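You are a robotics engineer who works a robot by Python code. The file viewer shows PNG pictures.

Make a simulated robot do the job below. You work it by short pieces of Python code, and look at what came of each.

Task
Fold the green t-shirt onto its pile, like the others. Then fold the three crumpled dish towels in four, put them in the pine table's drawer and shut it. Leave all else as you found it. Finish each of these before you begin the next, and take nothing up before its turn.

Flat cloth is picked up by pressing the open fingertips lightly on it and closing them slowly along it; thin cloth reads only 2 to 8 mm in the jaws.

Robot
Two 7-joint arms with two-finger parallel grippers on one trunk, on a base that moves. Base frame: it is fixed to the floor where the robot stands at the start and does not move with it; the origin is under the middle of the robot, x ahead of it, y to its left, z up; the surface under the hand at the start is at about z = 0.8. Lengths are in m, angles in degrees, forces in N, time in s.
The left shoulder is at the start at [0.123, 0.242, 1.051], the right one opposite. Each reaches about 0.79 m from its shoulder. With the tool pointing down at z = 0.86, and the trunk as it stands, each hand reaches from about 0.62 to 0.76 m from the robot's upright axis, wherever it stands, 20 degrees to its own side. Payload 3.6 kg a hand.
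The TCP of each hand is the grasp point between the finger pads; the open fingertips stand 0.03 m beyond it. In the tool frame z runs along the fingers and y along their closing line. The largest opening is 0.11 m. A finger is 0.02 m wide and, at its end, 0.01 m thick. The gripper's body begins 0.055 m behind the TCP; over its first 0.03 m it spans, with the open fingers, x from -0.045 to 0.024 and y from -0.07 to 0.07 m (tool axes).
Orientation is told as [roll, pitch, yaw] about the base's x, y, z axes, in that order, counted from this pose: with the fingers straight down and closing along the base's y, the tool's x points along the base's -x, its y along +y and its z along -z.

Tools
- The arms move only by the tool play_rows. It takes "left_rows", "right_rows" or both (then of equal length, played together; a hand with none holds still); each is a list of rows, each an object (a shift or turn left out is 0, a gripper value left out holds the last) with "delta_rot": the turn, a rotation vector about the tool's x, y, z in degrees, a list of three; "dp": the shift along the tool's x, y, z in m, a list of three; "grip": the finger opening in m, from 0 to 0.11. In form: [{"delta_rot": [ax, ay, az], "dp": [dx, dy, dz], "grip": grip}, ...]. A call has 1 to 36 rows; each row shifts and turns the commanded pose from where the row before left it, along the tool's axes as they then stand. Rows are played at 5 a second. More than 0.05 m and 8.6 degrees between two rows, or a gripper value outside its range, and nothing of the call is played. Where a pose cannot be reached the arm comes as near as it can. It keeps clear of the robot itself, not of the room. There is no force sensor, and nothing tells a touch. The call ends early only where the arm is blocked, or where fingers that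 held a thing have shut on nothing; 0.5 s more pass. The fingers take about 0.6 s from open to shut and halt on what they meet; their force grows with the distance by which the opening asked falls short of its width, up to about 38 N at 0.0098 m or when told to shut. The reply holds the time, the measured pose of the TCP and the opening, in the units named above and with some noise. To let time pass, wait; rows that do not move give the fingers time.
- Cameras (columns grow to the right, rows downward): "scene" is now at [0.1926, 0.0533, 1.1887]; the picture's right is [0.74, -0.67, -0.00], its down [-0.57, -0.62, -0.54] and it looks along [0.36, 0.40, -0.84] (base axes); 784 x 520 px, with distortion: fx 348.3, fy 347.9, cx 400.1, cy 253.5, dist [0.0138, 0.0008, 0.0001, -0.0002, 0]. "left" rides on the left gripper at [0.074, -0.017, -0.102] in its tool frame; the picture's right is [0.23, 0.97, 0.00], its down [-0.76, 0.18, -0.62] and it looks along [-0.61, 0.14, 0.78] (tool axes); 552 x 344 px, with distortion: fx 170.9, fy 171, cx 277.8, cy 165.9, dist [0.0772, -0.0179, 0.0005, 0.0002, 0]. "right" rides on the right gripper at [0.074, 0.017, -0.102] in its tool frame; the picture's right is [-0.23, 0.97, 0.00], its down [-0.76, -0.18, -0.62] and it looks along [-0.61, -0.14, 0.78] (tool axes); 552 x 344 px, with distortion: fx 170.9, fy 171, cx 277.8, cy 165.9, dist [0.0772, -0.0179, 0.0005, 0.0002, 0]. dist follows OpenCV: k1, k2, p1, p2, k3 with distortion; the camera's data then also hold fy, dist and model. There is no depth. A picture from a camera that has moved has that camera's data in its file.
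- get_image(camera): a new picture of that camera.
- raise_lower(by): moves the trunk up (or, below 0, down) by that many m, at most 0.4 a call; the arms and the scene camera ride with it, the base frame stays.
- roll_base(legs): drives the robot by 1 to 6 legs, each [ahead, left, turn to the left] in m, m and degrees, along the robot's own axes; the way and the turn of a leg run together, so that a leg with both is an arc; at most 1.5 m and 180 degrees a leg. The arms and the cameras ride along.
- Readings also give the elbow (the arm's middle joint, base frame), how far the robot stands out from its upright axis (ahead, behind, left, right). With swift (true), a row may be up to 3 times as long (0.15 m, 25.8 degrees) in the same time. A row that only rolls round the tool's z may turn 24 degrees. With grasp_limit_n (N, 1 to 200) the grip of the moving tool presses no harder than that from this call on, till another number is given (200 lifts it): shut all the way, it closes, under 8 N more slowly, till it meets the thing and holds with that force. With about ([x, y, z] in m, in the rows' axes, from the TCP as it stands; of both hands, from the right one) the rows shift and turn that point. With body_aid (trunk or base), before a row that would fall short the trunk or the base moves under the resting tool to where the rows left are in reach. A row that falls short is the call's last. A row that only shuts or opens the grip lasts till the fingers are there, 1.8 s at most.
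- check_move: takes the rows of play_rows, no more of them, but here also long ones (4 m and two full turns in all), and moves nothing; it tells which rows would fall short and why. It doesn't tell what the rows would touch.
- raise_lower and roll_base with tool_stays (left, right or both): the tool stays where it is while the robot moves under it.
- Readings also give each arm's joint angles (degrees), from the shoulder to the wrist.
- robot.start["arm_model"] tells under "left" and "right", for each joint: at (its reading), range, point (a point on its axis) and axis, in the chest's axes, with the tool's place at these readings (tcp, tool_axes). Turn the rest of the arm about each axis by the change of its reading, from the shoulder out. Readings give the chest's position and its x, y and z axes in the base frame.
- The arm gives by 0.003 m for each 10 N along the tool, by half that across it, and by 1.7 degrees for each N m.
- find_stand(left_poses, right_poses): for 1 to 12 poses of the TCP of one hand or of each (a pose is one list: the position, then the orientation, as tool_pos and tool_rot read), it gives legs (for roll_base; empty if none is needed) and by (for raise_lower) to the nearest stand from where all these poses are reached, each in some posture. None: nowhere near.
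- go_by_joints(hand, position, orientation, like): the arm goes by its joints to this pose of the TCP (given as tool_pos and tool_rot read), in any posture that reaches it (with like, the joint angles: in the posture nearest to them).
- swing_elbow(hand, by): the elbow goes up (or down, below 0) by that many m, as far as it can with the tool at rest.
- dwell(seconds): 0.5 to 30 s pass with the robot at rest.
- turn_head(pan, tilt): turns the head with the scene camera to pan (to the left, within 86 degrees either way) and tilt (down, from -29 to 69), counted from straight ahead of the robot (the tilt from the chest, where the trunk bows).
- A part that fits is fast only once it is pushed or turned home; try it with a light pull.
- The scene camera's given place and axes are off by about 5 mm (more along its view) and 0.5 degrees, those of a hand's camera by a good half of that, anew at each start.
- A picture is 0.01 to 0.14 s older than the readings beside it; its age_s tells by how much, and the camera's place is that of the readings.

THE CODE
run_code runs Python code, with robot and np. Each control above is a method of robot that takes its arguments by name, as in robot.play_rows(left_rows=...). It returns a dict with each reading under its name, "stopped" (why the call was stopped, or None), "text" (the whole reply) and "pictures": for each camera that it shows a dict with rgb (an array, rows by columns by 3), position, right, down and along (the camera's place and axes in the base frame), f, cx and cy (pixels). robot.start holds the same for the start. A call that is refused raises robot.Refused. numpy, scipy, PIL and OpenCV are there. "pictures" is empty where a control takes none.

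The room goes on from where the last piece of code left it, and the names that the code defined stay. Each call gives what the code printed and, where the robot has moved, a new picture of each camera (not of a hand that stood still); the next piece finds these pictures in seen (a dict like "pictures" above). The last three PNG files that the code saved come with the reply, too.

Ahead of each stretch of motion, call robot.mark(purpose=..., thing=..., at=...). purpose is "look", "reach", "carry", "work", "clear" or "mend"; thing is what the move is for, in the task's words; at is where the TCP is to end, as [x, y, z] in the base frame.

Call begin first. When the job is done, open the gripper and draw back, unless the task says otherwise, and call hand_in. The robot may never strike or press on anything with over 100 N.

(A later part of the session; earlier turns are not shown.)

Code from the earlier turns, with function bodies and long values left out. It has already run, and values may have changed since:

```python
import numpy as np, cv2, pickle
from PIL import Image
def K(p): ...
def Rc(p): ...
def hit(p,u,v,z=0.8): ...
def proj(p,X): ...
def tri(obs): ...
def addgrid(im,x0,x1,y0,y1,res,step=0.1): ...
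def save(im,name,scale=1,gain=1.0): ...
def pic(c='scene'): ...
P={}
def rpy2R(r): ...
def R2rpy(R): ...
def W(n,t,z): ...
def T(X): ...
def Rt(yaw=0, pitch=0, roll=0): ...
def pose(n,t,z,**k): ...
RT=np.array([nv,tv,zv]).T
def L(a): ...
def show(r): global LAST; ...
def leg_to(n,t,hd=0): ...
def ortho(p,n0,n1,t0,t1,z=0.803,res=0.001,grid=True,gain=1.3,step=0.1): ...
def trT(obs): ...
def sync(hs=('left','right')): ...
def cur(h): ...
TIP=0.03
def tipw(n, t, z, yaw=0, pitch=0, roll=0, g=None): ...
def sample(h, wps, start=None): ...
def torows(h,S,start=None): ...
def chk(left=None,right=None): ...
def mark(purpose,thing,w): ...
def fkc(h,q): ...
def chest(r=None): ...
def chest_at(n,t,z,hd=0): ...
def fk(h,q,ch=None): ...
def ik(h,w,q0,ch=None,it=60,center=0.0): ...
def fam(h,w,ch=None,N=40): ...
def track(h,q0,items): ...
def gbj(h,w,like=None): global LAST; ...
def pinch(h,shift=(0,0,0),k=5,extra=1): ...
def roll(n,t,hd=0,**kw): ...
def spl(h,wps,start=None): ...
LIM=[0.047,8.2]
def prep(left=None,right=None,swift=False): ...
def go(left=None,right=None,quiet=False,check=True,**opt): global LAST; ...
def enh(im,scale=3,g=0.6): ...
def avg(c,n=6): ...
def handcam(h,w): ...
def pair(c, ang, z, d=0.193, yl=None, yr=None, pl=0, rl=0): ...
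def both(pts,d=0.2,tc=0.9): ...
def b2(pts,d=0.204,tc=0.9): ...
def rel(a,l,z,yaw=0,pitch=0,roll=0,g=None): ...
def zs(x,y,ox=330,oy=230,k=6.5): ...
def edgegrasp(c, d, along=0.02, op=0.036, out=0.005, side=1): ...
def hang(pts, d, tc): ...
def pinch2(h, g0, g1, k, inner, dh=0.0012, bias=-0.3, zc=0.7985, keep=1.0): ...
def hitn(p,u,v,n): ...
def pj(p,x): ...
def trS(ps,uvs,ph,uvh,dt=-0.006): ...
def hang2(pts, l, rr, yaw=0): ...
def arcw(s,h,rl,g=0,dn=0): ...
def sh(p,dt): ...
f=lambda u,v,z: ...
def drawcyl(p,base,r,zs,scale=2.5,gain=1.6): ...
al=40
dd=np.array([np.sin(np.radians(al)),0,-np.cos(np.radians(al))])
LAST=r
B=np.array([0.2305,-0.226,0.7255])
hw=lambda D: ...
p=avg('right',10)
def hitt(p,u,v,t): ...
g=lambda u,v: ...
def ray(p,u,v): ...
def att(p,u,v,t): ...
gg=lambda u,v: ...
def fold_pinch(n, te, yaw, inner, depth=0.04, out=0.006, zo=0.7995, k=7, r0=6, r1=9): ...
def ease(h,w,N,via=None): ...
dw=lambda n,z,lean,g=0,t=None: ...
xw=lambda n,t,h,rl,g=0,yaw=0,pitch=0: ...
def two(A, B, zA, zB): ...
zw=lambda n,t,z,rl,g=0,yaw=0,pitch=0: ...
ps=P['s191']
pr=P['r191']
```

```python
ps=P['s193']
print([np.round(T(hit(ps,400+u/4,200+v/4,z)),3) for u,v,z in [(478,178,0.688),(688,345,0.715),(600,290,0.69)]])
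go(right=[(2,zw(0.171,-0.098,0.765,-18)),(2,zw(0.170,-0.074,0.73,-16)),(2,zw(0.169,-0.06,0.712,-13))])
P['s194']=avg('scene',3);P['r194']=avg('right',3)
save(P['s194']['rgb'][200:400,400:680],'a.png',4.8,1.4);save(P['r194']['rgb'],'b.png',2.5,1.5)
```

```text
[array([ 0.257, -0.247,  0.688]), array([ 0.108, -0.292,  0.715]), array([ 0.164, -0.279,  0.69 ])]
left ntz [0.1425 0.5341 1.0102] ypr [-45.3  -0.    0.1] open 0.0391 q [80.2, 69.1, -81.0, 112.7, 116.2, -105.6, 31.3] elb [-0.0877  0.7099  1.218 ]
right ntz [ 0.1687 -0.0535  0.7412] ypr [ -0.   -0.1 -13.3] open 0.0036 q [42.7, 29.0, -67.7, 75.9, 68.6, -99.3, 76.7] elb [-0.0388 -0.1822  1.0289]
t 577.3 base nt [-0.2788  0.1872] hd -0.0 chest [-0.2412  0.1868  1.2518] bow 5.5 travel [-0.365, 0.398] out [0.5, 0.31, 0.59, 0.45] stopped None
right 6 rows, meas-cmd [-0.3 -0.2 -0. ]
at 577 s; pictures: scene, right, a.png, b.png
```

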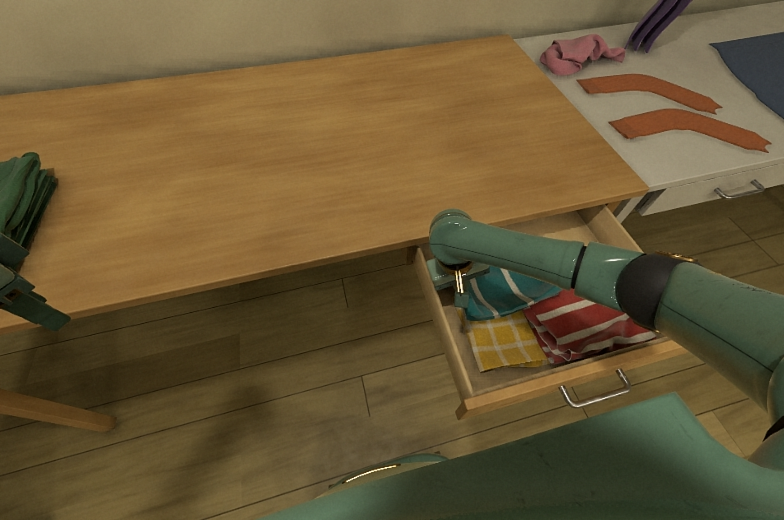

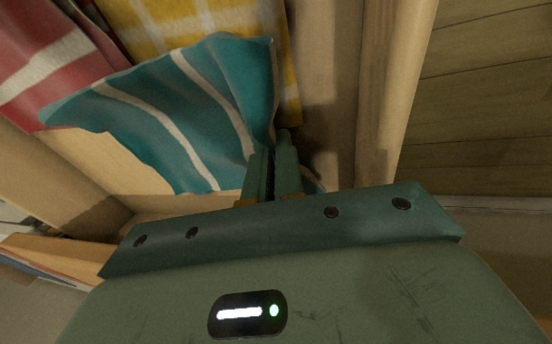

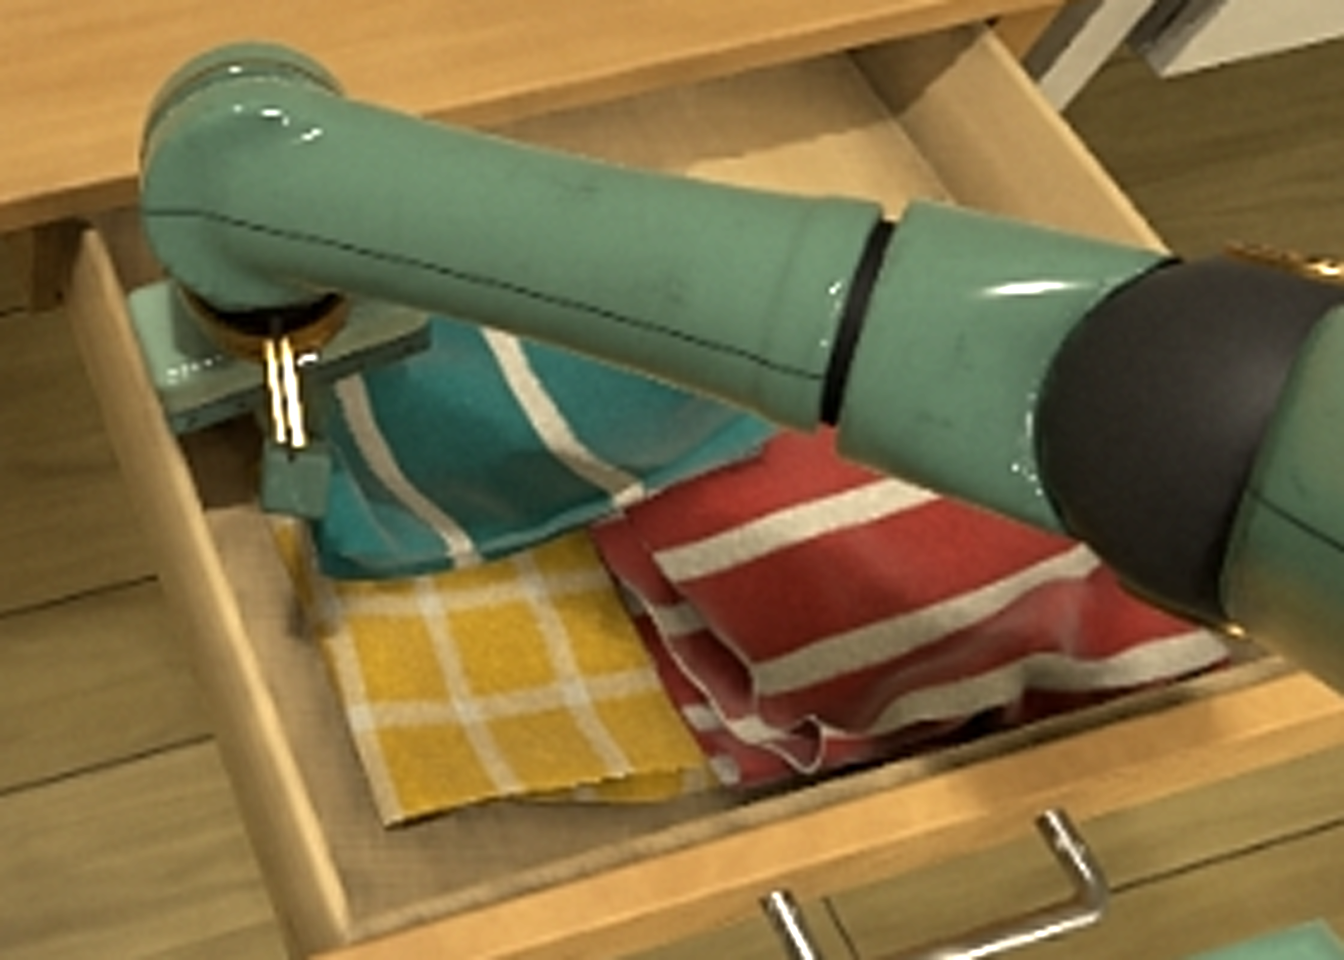

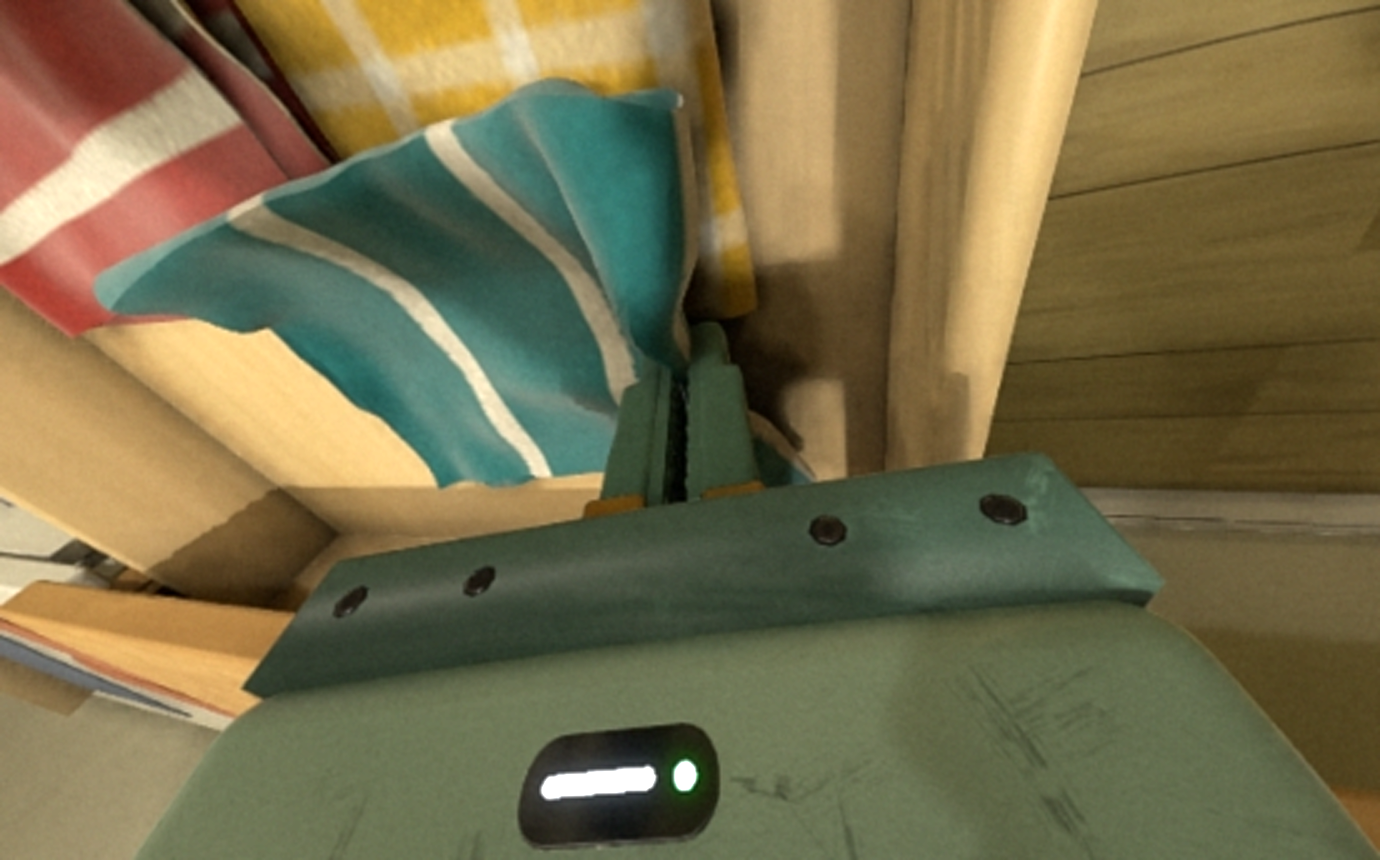

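```python
w=zw(0.13,-0.30,0.92,0,0.03)
mark('clear','teal dish towel',w)
go(right=[(3,zw(0.169,-0.05,0.714,-4,0.024)),(3,zw(0.169,-0.044,0.785,-1,0.026)),(3,zw(0.165,-0.10,0.87,0,0.03))],quiet=True)
P['r195a']=avg('right',3);P['s195a']=avg('scene',3)
save(ortho(P['r195a'],0.02,0.32,-0.36,0.02,z=0.70,res=0.00035,step=0.05,gain=1.6),'a.png')
save(P['s195a']['rgb'][200:400,400:680],'b.png',4.8,1.4)
```

```text
at 580 s; pictures: scene, right, a.png, b.png
```

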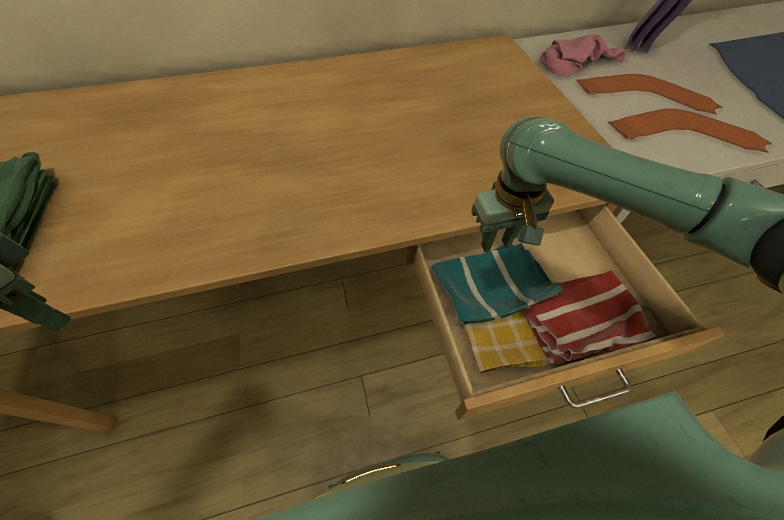

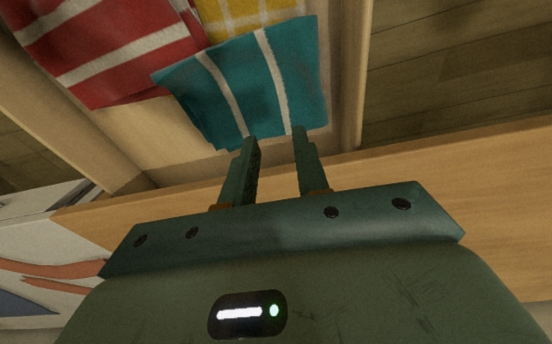

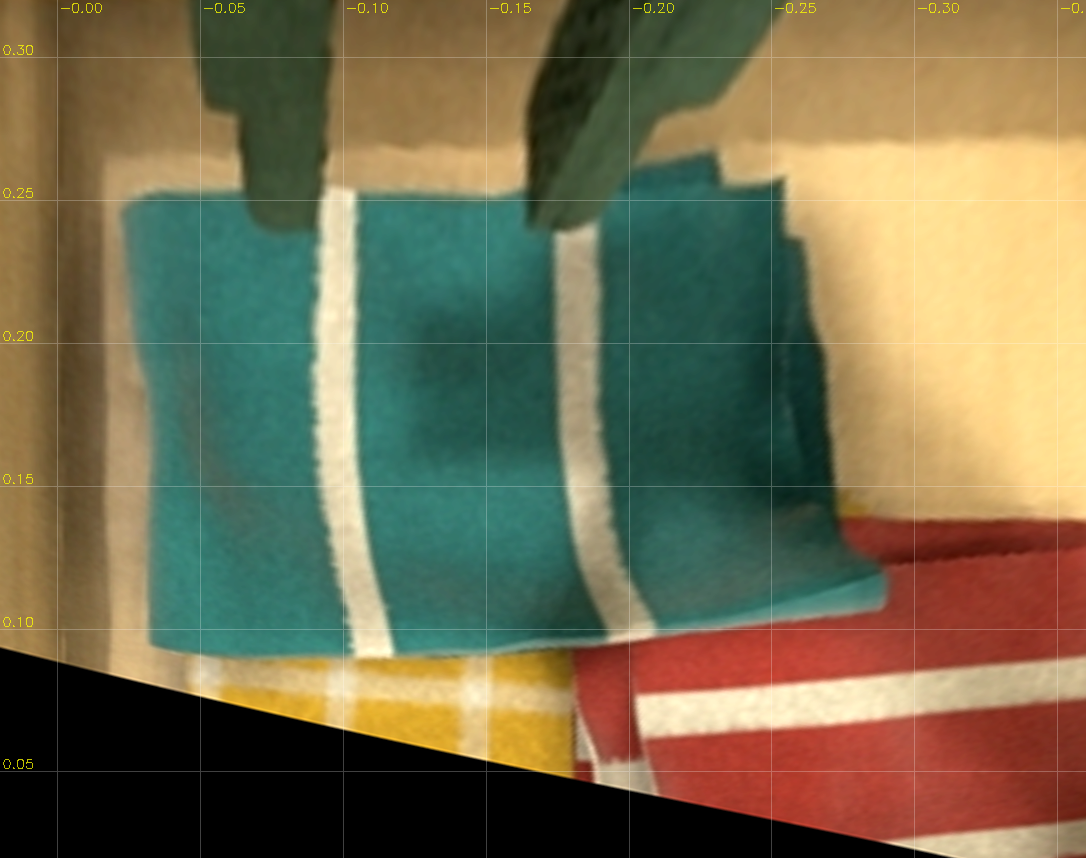

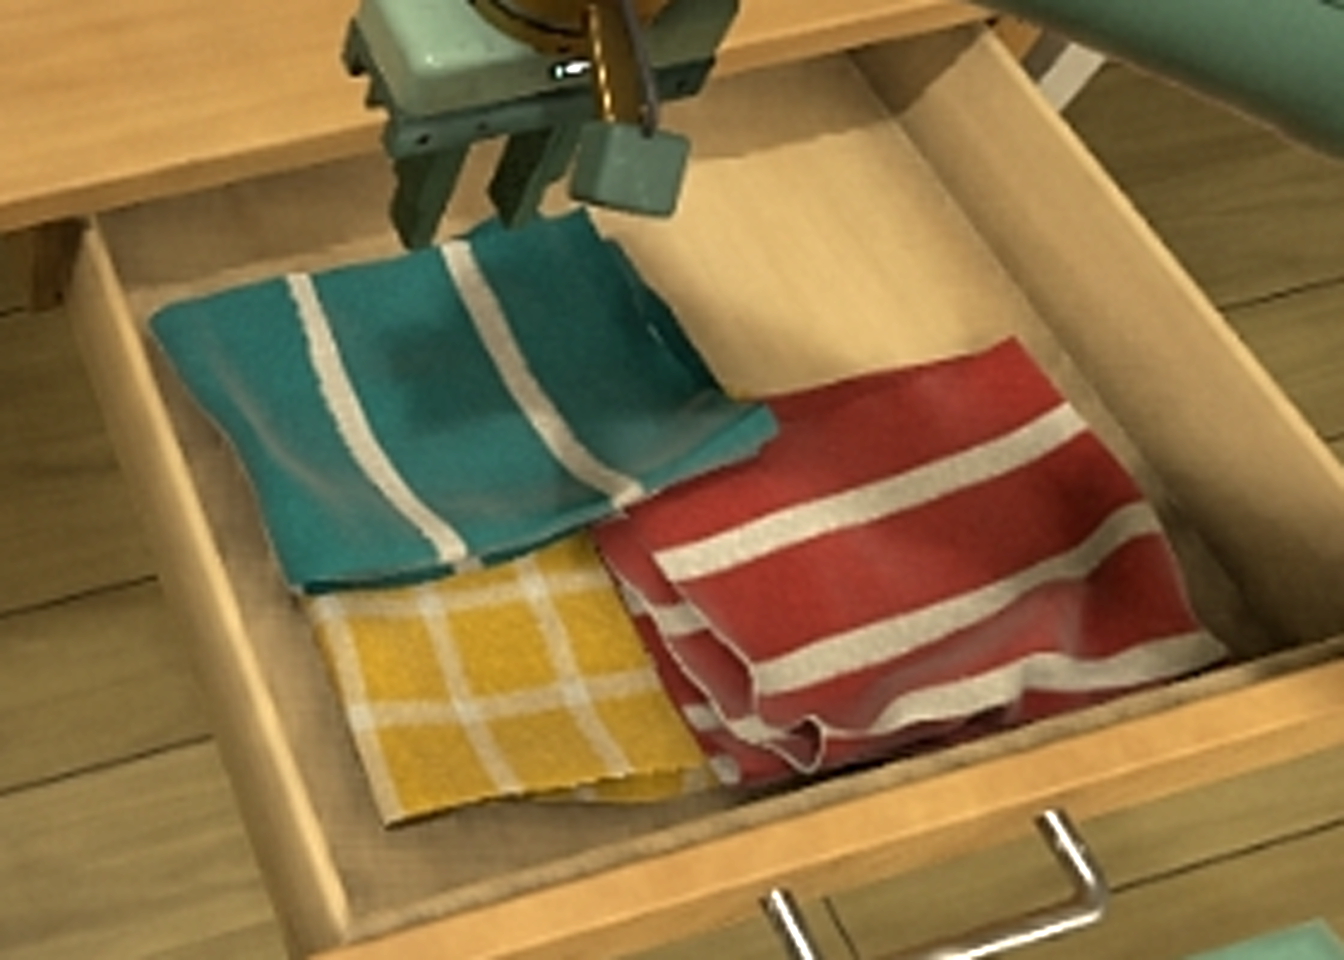

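```python
ps=P['s195a'];pr=P['r195a'];pl=avg('left',6);P['l195']=pl
print('teal crease end',trS(ps,(400+768/4.8,200+408/4.8),pr,(151.5,77.5),dt=-0.008))
print('teal fold near',trS(ps,(400+290/4.8,200+585/4.8),pr,(317,15.5),dt=-0.008))
print('teal fold far',trS(ps,(400+150/4.8,200+320/4.8),pr,(328,122),dt=-0.008))
print('red crease',trS(ps,(400+815/4.8,200+720/4.8),pl,(45/5.5,130+250/5.5),dt=-0.013))
save(pl['rgb'][130:320,0:130],'c.png',5.5,2.3)
print('handle',[np.round(T(hit(ps,400+u/4.8,200+v/4.8,0.7255)),3) for u,v in [(1100,900),(1047,817),(775,895)]])
```

```text
[ 0.109  -0.2616  0.7387] [array([ 0.3, -0.2]), array([ 0.6, -0.2])]
teal crease end [ 0.109  -0.2616  0.7387]
[ 0.0945 -0.0343  0.7119] [array([-0.3, -0.2]), array([-0.4, -0.5])]
teal fold near [ 0.0945 -0.0343  0.7119]
[ 0.2476 -0.0217  0.6959] [array([-0. , -0.1]), array([-0. , -0.1])]
teal fold far [ 0.2476 -0.0217  0.6959]
[-0.0256 -0.2098  0.7409] [array([0.1, 1.7]), array([0.8, 1. ])]
red crease [-0.0256 -0.2098  0.7409]
handle [array([-0.109, -0.275,  0.726]), array([-0.077, -0.274,  0.726]), array([-0.076, -0.157,  0.725])]
at 580 s; pictures: c.png
```

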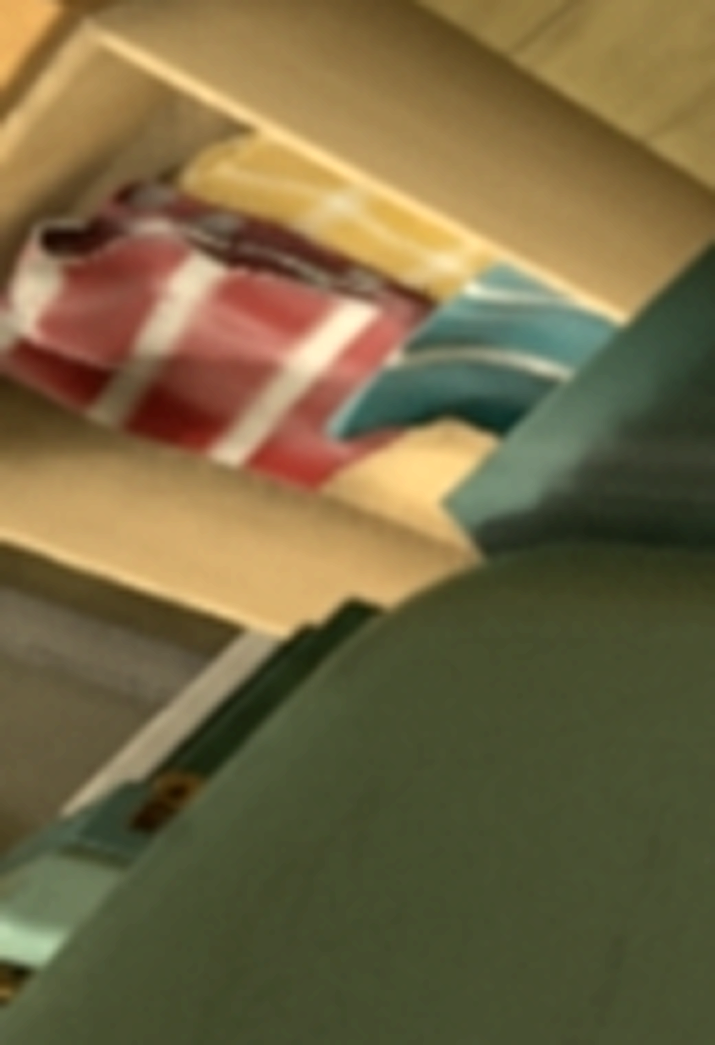

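```python
import inspect
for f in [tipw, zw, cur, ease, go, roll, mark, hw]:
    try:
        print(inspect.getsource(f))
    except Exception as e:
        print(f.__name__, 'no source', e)
print(B, dd, al)
print(cur('right'), cur('left'))
p=pic('scene'); save(p['rgb'],'now_scene',1.5,1.0)
```

```text
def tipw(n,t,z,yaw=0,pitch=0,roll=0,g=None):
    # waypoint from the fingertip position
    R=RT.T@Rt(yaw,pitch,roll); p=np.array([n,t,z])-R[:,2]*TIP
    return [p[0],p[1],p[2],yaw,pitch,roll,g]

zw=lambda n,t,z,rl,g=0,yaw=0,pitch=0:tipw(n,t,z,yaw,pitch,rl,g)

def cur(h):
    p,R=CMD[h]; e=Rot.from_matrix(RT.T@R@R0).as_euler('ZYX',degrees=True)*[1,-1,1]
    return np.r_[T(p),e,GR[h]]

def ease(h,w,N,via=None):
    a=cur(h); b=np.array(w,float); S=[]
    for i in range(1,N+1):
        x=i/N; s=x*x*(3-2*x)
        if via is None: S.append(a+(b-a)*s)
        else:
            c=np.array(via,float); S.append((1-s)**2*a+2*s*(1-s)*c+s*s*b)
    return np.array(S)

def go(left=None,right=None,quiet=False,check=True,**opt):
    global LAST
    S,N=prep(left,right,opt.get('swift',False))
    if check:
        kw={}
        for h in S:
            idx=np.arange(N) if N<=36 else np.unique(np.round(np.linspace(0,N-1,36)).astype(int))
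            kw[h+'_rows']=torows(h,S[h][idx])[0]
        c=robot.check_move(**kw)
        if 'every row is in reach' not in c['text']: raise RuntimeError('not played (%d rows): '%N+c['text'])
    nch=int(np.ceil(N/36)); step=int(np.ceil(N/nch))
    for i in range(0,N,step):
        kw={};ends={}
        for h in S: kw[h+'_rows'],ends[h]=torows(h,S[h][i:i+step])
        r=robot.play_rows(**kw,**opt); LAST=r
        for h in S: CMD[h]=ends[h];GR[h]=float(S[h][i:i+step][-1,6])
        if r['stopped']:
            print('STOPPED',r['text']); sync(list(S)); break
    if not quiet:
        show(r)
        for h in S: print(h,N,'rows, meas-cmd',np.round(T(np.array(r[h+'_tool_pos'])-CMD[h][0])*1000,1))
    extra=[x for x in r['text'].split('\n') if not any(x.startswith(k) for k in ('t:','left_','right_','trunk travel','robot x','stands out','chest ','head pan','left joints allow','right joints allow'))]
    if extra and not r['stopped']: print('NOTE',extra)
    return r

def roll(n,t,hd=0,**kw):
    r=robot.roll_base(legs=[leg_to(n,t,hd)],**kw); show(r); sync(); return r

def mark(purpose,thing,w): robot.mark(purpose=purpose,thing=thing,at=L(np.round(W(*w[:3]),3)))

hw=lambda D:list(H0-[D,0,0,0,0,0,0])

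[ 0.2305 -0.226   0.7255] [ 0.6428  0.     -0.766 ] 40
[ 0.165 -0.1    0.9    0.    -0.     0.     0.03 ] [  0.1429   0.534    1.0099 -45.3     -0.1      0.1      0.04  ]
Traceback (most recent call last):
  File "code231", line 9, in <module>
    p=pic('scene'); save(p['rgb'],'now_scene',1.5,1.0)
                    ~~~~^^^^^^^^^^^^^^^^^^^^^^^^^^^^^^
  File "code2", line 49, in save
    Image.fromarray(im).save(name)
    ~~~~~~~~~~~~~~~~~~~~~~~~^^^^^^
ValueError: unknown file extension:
at 580 s; pictures: none, as the robot has not moved
```

```python
p=pic('scene'); save(p['rgb'],'now_scene.png',1.5,1.0)
q=pic('right'); save(q['rgb'],'now_right.png',1.5,1.0)
print(LAST['text'])
```

```text
t: 579.6
left_tool_pos: [0.0012, 0.5529, 1.01]
left_tool_rot: [0.1, 0.0, -30.5]
left_opening: 0.0391
left_joint angles: [80.2, 69.1, -81.0, 112.7, 116.2, -105.6, 31.3]
left_elbow: [-0.2661, 0.664, 1.218]
right_tool_pos: [0.1843, -0.0538, 0.9008]
right_tool_rot: [-0.1, -0.2, 15.0]
right_opening: 0.0296
right_joint angles: [49.3, 51.0, -58.1, 103.3, 97.1, -109.1, 79.2]
right_elbow: [0.0128, -0.2879, 1.1061]
right joints allow a turn about the tool's z of: [90.0, -250.0]
trunk travel left (down, up): [-0.365, 0.398]
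robot x, y, heading: [-0.3174, 0.1098, 14.9]
stands out: [0.49, 0.31, 0.59, 0.55]
chest position: [-0.2809, 0.119, 1.2518]
chest axes: [[0.9622, 0.2552, -0.0957], [-0.2563, 0.9666, 0.0], [0.0925, 0.0245, 0.9954]]
head pan, tilt: [-15.0, 56.0]
at 580 s; pictures: now_scene.png, now_right.png
```

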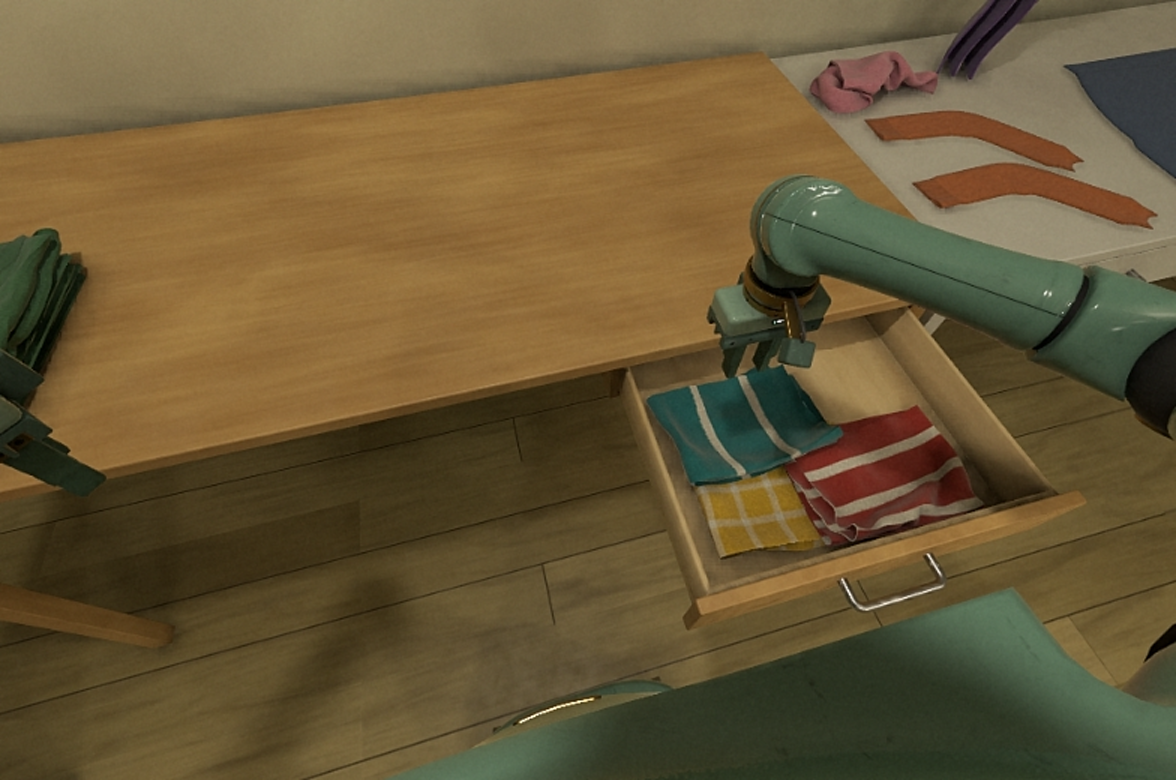

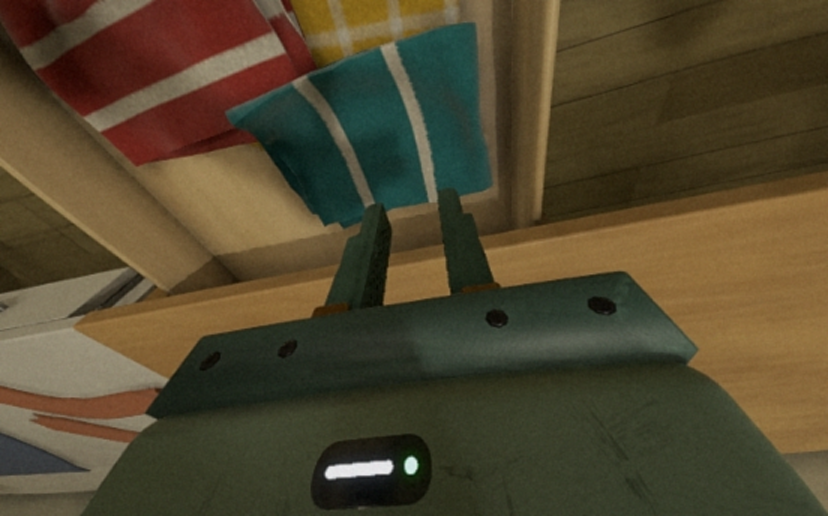

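```python
print(LIM)
D=0.34
Bo=B-np.array([D,0,0])
pre=tipw(*(Bo-0.035*dd),90,0,-40,0.034)
gr=tipw(*(Bo+0.013*dd),90,0,-40,0.028)
print(np.round(pre,4),np.round(gr,4),hw(D))
wps=[(5,tipw(0.02,-0.22,0.855,45,0,-14,0.034)),(5,tipw(-0.11,-0.245,0.815,80,0,-34,0.034)),(4,pre)]
S,N=prep(None,wps,False)
print(N)
def tips(S):
    out=[]
    for v in S:
        R=RT.T@Rt(*v[3:6]); out.append(np.array(v[:3])+R[:,2]*TIP)
    return np.array(out)
print(np.round(np.c_[tips(S['right']),S['right'][:,3:]],3))
full=np.vstack([S['right'],np.array([gr]),np.array([hw(d)[:6]+[0.028] for d in np.linspace(0.34,0,12)])])
c=robot.check_move(right_rows=torows('right',full)[0]); print(c['text'])
```

```text
[0.047, 8.2]
[ -0.1513  -0.226    0.7753  90.       0.     -40.       0.034 ] [ -0.1204  -0.226    0.7385  90.       0.     -40.       0.028 ] [np.float64(-0.12070000000000003), np.float64(-0.2257), np.float64(0.7375), np.float64(90.0), np.float64(0.0), np.float64(-40.0), np.float64(0.0)]
16
[[  0.142  -0.125   0.869   7.522   0.     -1.758   0.031]
 [  0.118  -0.148   0.868  14.994   0.     -3.715   0.032]
 [  0.095  -0.171   0.865  22.41    0.     -5.877   0.033]
 [  0.071  -0.191   0.863  29.761   0.     -8.251   0.033]
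 [  0.047  -0.207   0.859  37.036   0.    -10.846   0.034]
 [  0.023  -0.219   0.855  44.224   0.    -13.677   0.034]
 [ -0.003  -0.227   0.851  51.244   0.    -16.894   0.034]
 [ -0.029  -0.234   0.846  58.054   0.    -20.54    0.034]
 [ -0.055  -0.239   0.84   64.716   0.    -24.449   0.034]
 [ -0.08   -0.243   0.832  71.257   0.    -28.506   0.034]
 [ -0.101  -0.245   0.823  76.871   0.    -32.067   0.034]
 [ -0.112  -0.245   0.812  80.835   0.    -34.495   0.034]
 [ -0.12   -0.243   0.8    84.078   0.    -36.41    0.034]
 [ -0.126  -0.239   0.786  86.87    0.    -38.063   0.034]
 [ -0.13   -0.233   0.77   88.936   0.    -39.308   0.034]
 [ -0.132  -0.226   0.752  90.      0.    -40.      0.034]]
every row is in reach
at 580 s; pictures: scene
```

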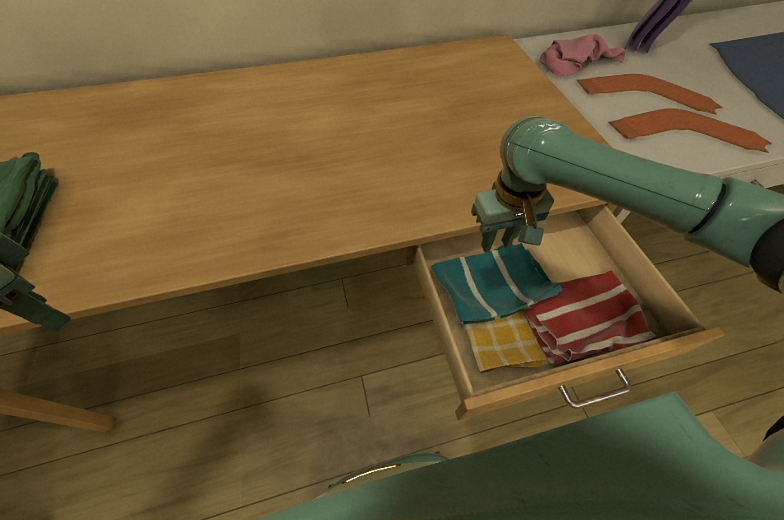

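```python
p=avg('scene',3)
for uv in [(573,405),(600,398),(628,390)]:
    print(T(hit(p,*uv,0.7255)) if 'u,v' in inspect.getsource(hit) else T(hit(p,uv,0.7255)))
im=ortho(p,-0.2,0.3,-0.55,0.1,z=0.7255,res=0.0007,step=0.05,gain=1.2)
save(im,'o_handle.png',1,1) if isinstance(im,np.ndarray) else im.save('o_handle.png')
```

```text
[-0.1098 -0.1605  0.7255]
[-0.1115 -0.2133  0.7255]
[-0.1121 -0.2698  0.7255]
at 580 s; pictures: o_handle.png
```

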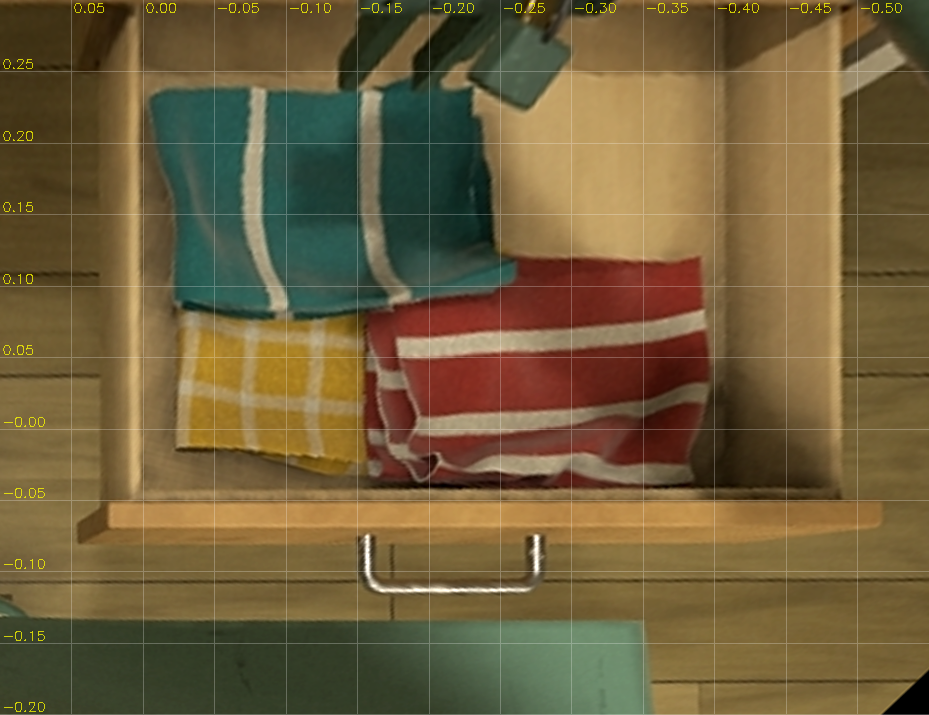

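```python
mark('reach','drawer handle',gr)
r=go(right=wps)
P['pre_shut']=pic('right')
q=P['pre_shut']; im=q['rgb'].copy()
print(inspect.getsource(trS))
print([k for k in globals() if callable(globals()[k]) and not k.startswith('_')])
```

```text
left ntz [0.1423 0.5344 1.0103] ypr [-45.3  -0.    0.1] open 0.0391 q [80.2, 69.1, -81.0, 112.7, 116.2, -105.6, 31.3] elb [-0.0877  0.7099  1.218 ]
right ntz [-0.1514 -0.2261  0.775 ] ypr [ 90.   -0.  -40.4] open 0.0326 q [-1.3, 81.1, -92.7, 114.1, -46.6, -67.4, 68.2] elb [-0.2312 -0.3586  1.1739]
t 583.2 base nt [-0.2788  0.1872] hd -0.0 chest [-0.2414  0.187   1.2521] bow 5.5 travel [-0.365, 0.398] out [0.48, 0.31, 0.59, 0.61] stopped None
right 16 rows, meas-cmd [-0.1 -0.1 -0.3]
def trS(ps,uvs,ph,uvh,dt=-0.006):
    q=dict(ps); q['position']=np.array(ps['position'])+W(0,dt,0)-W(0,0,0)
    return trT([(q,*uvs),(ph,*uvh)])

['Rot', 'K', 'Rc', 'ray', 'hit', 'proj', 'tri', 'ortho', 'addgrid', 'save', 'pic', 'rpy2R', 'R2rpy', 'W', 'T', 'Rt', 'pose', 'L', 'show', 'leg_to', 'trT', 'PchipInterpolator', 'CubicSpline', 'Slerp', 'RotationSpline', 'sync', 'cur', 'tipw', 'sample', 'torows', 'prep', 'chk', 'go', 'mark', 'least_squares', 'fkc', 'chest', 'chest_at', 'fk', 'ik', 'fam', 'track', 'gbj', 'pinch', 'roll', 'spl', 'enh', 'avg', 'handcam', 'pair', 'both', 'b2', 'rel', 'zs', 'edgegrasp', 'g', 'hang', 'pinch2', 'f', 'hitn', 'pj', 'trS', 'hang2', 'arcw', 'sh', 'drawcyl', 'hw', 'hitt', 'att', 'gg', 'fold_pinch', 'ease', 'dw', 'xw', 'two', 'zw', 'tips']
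at 583 s; pictures: scene, right
```

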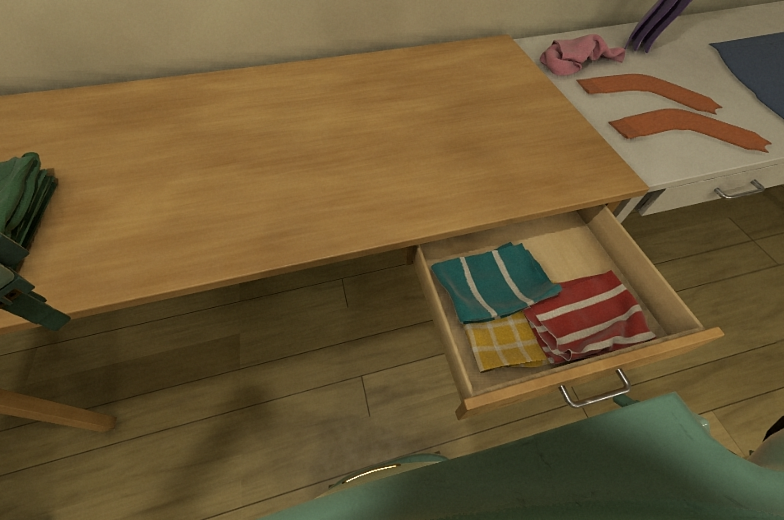

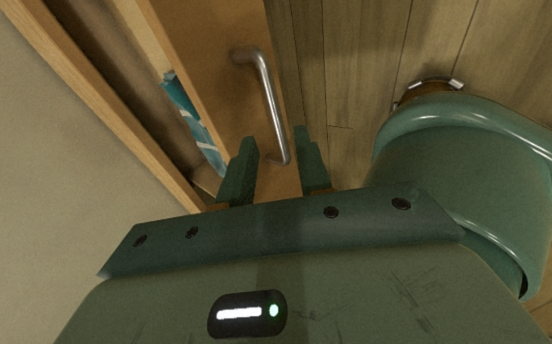

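```python
import cv2
q=P['pre_shut']; s=3
im=cv2.resize(q['rgb'],None,fx=s,fy=s,interpolation=cv2.INTER_CUBIC)
for t in np.linspace(-0.275,-0.177,8):
    uv=np.ravel(proj(q,W(Bo[0],t,Bo[2])))
    cv2.circle(im,(int(uv[0]*s+1),int(uv[1]*s+1)),3,(255,0,0),-1)
Image.fromarray(im[:700,500:1200]).save('hchk.png')
```

```text
at 583 s; pictures: hchk.png
```

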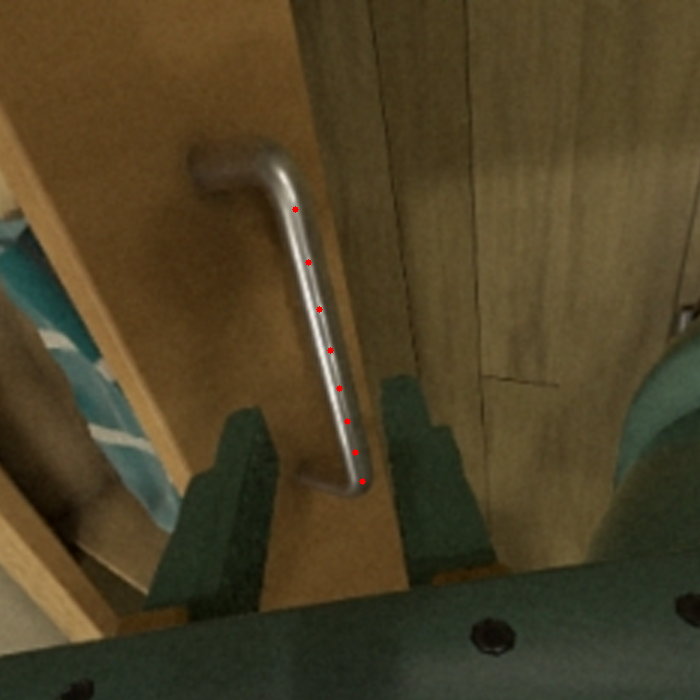

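```python
mark('reach','drawer handle',gr)
r=go(right=np.vstack([ease('right',gr,4),[gr[:6]+[0.0]]]),quiet=True)
print('opening',r['right_opening'])
if 0.008<r['right_opening']<0.016:
    end=list(gr[:6])+[0.0]; end[0]+=0.334
    mark('work',"pine table's drawer",end)
    r=go(right=ease('right',end,24))
    P['near_shut']=pic('right')
```

```text
opening 0.0117
left ntz [0.1423 0.5347 1.0101] ypr [-45.3  -0.    0.1] open 0.0391 q [80.2, 69.1, -81.0, 112.7, 116.3, -105.7, 31.4] elb [-0.0877  0.7099  1.218 ]
right ntz [ 0.2125 -0.2235  0.7384] ypr [ 90.7   0.1 -39.7] open 0.0117 q [50.4, 55.7, -97.0, 75.7, 3.7, -22.4, 11.1] elb [-0.0823 -0.2958  1.1059]
t 590.0 base nt [-0.2788  0.1872] hd 0.1 chest [-0.2412  0.1873  1.2517] bow 5.5 travel [-0.365, 0.398] out [0.52, 0.31, 0.59, 0.55] stopped None
right 24 rows, meas-cmd [-1.1  2.5 -0.1]
at 590 s; pictures: scene, right
```

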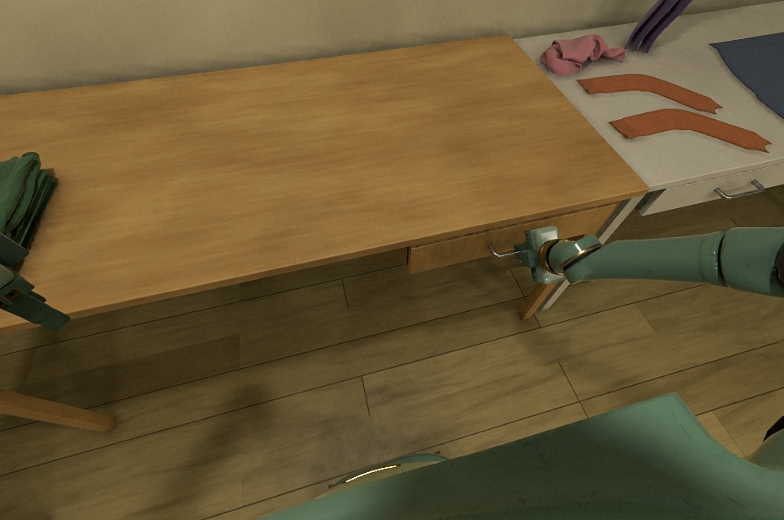

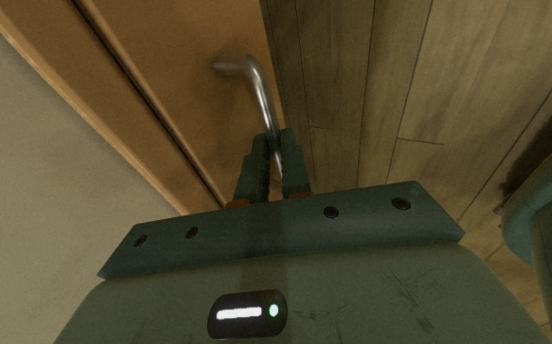

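```python
end2=list(end); end2[0]+=0.0105; end2[1]+=0.002
mark('work',"pine table's drawer",end2)
r=go(right=ease('right',end2,4))
P['shut']=pic('right')
```

```text
left ntz [0.1417 0.5341 1.0105] ypr [-45.4  -0.    0.2] open 0.0391 q [80.2, 69.1, -81.0, 112.7, 116.3, -105.7, 31.4] elb [-0.0865  0.7095  1.2181]
right ntz [ 0.2189 -0.2236  0.7386] ypr [ 90.6   0.  -39.7] open 0.0117 q [51.6, 54.6, -98.0, 74.1, 5.2, -21.8, 10.0] elb [-0.0771 -0.292   1.1052]
t 590.9 base nt [-0.2789  0.1872] hd -0.0 chest [-0.242   0.1871  1.2515] bow 5.5 travel [-0.365, 0.398] out [0.53, 0.31, 0.59, 0.54] stopped None
right 4 rows, meas-cmd [-5.1  0.4  0.1]
at 591 s; pictures: scene, right
```

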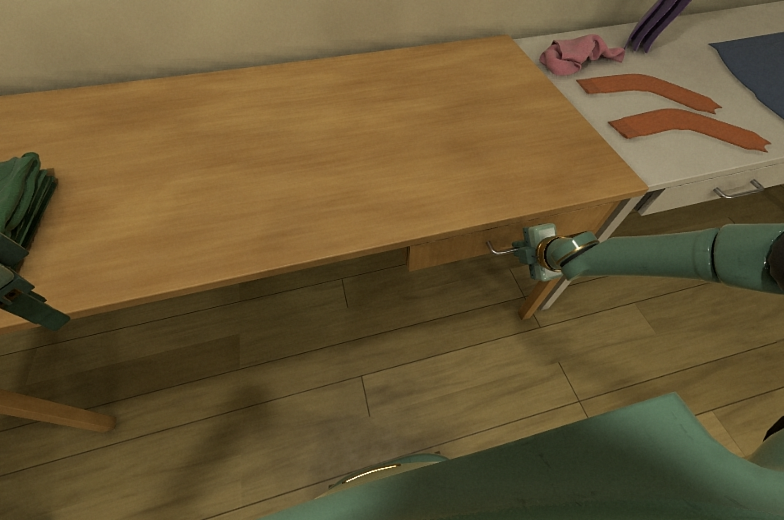

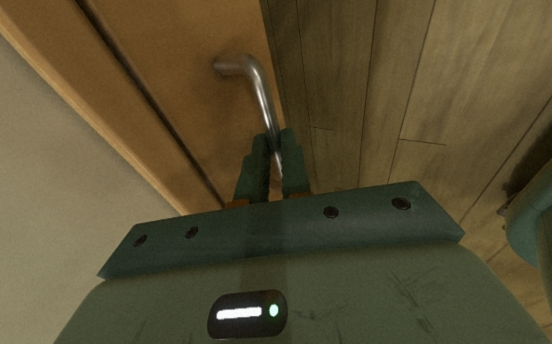

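```python
w0=[0.2198,-0.2238,0.7385,90,0,-40,0.0]
w1=w0[:6]+[0.028]
w2=list(np.array(w0[:3])-0.05*dd)+[90,0,-40,0.032]
w3=[0.09,-0.235,0.88,75,0,-28,0.05]
mark('clear',"pine table's drawer",w3)
r=go(right=np.array([w0,w1]),quiet=True); print(r['right_opening'])
r=go(right=[(3,w2),(5,w3)])
ps=avg('scene',3); P['final']=ps
save(ps['rgb'],'final_scene.png',1.5,1.1)
def cmp(p,name):
    im=ortho(p,0.15,0.40,-0.6,0.15,z=0.7255,res=0.0007,step=0.05,gain=1.3)
    return np.array(im)
a=cmp(ps,'a'); b=cmp(P['s144a'],'b')
Image.fromarray(np.vstack([a,b])).save('cmp_shut.png')
```

```text
0.0277
left ntz [0.1428 0.5342 1.0099] ypr [-45.3  -0.    0.1] open 0.0391 q [80.2, 69.1, -81.0, 112.7, 116.3, -105.6, 31.4] elb [-0.0874  0.7099  1.2181]
right ntz [ 0.0897 -0.2345  0.88  ] ypr [ 74.9   0.1 -28. ] open 0.0496 q [60.3, 85.3, -97.1, 122.7, 42.7, -56.2, 7.0] elb [-0.1788 -0.3634  1.215 ]
t 594.1 base nt [-0.2788  0.1872] hd -0.0 chest [-0.2406  0.1868  1.2512] bow 5.5 travel [-0.365, 0.398] out [0.48, 0.31, 0.59, 0.62] stopped None
right 8 rows, meas-cmd [-0.3  0.5 -0. ]
at 594 s; pictures: scene, right, final_scene.png, cmp_shut.png
```

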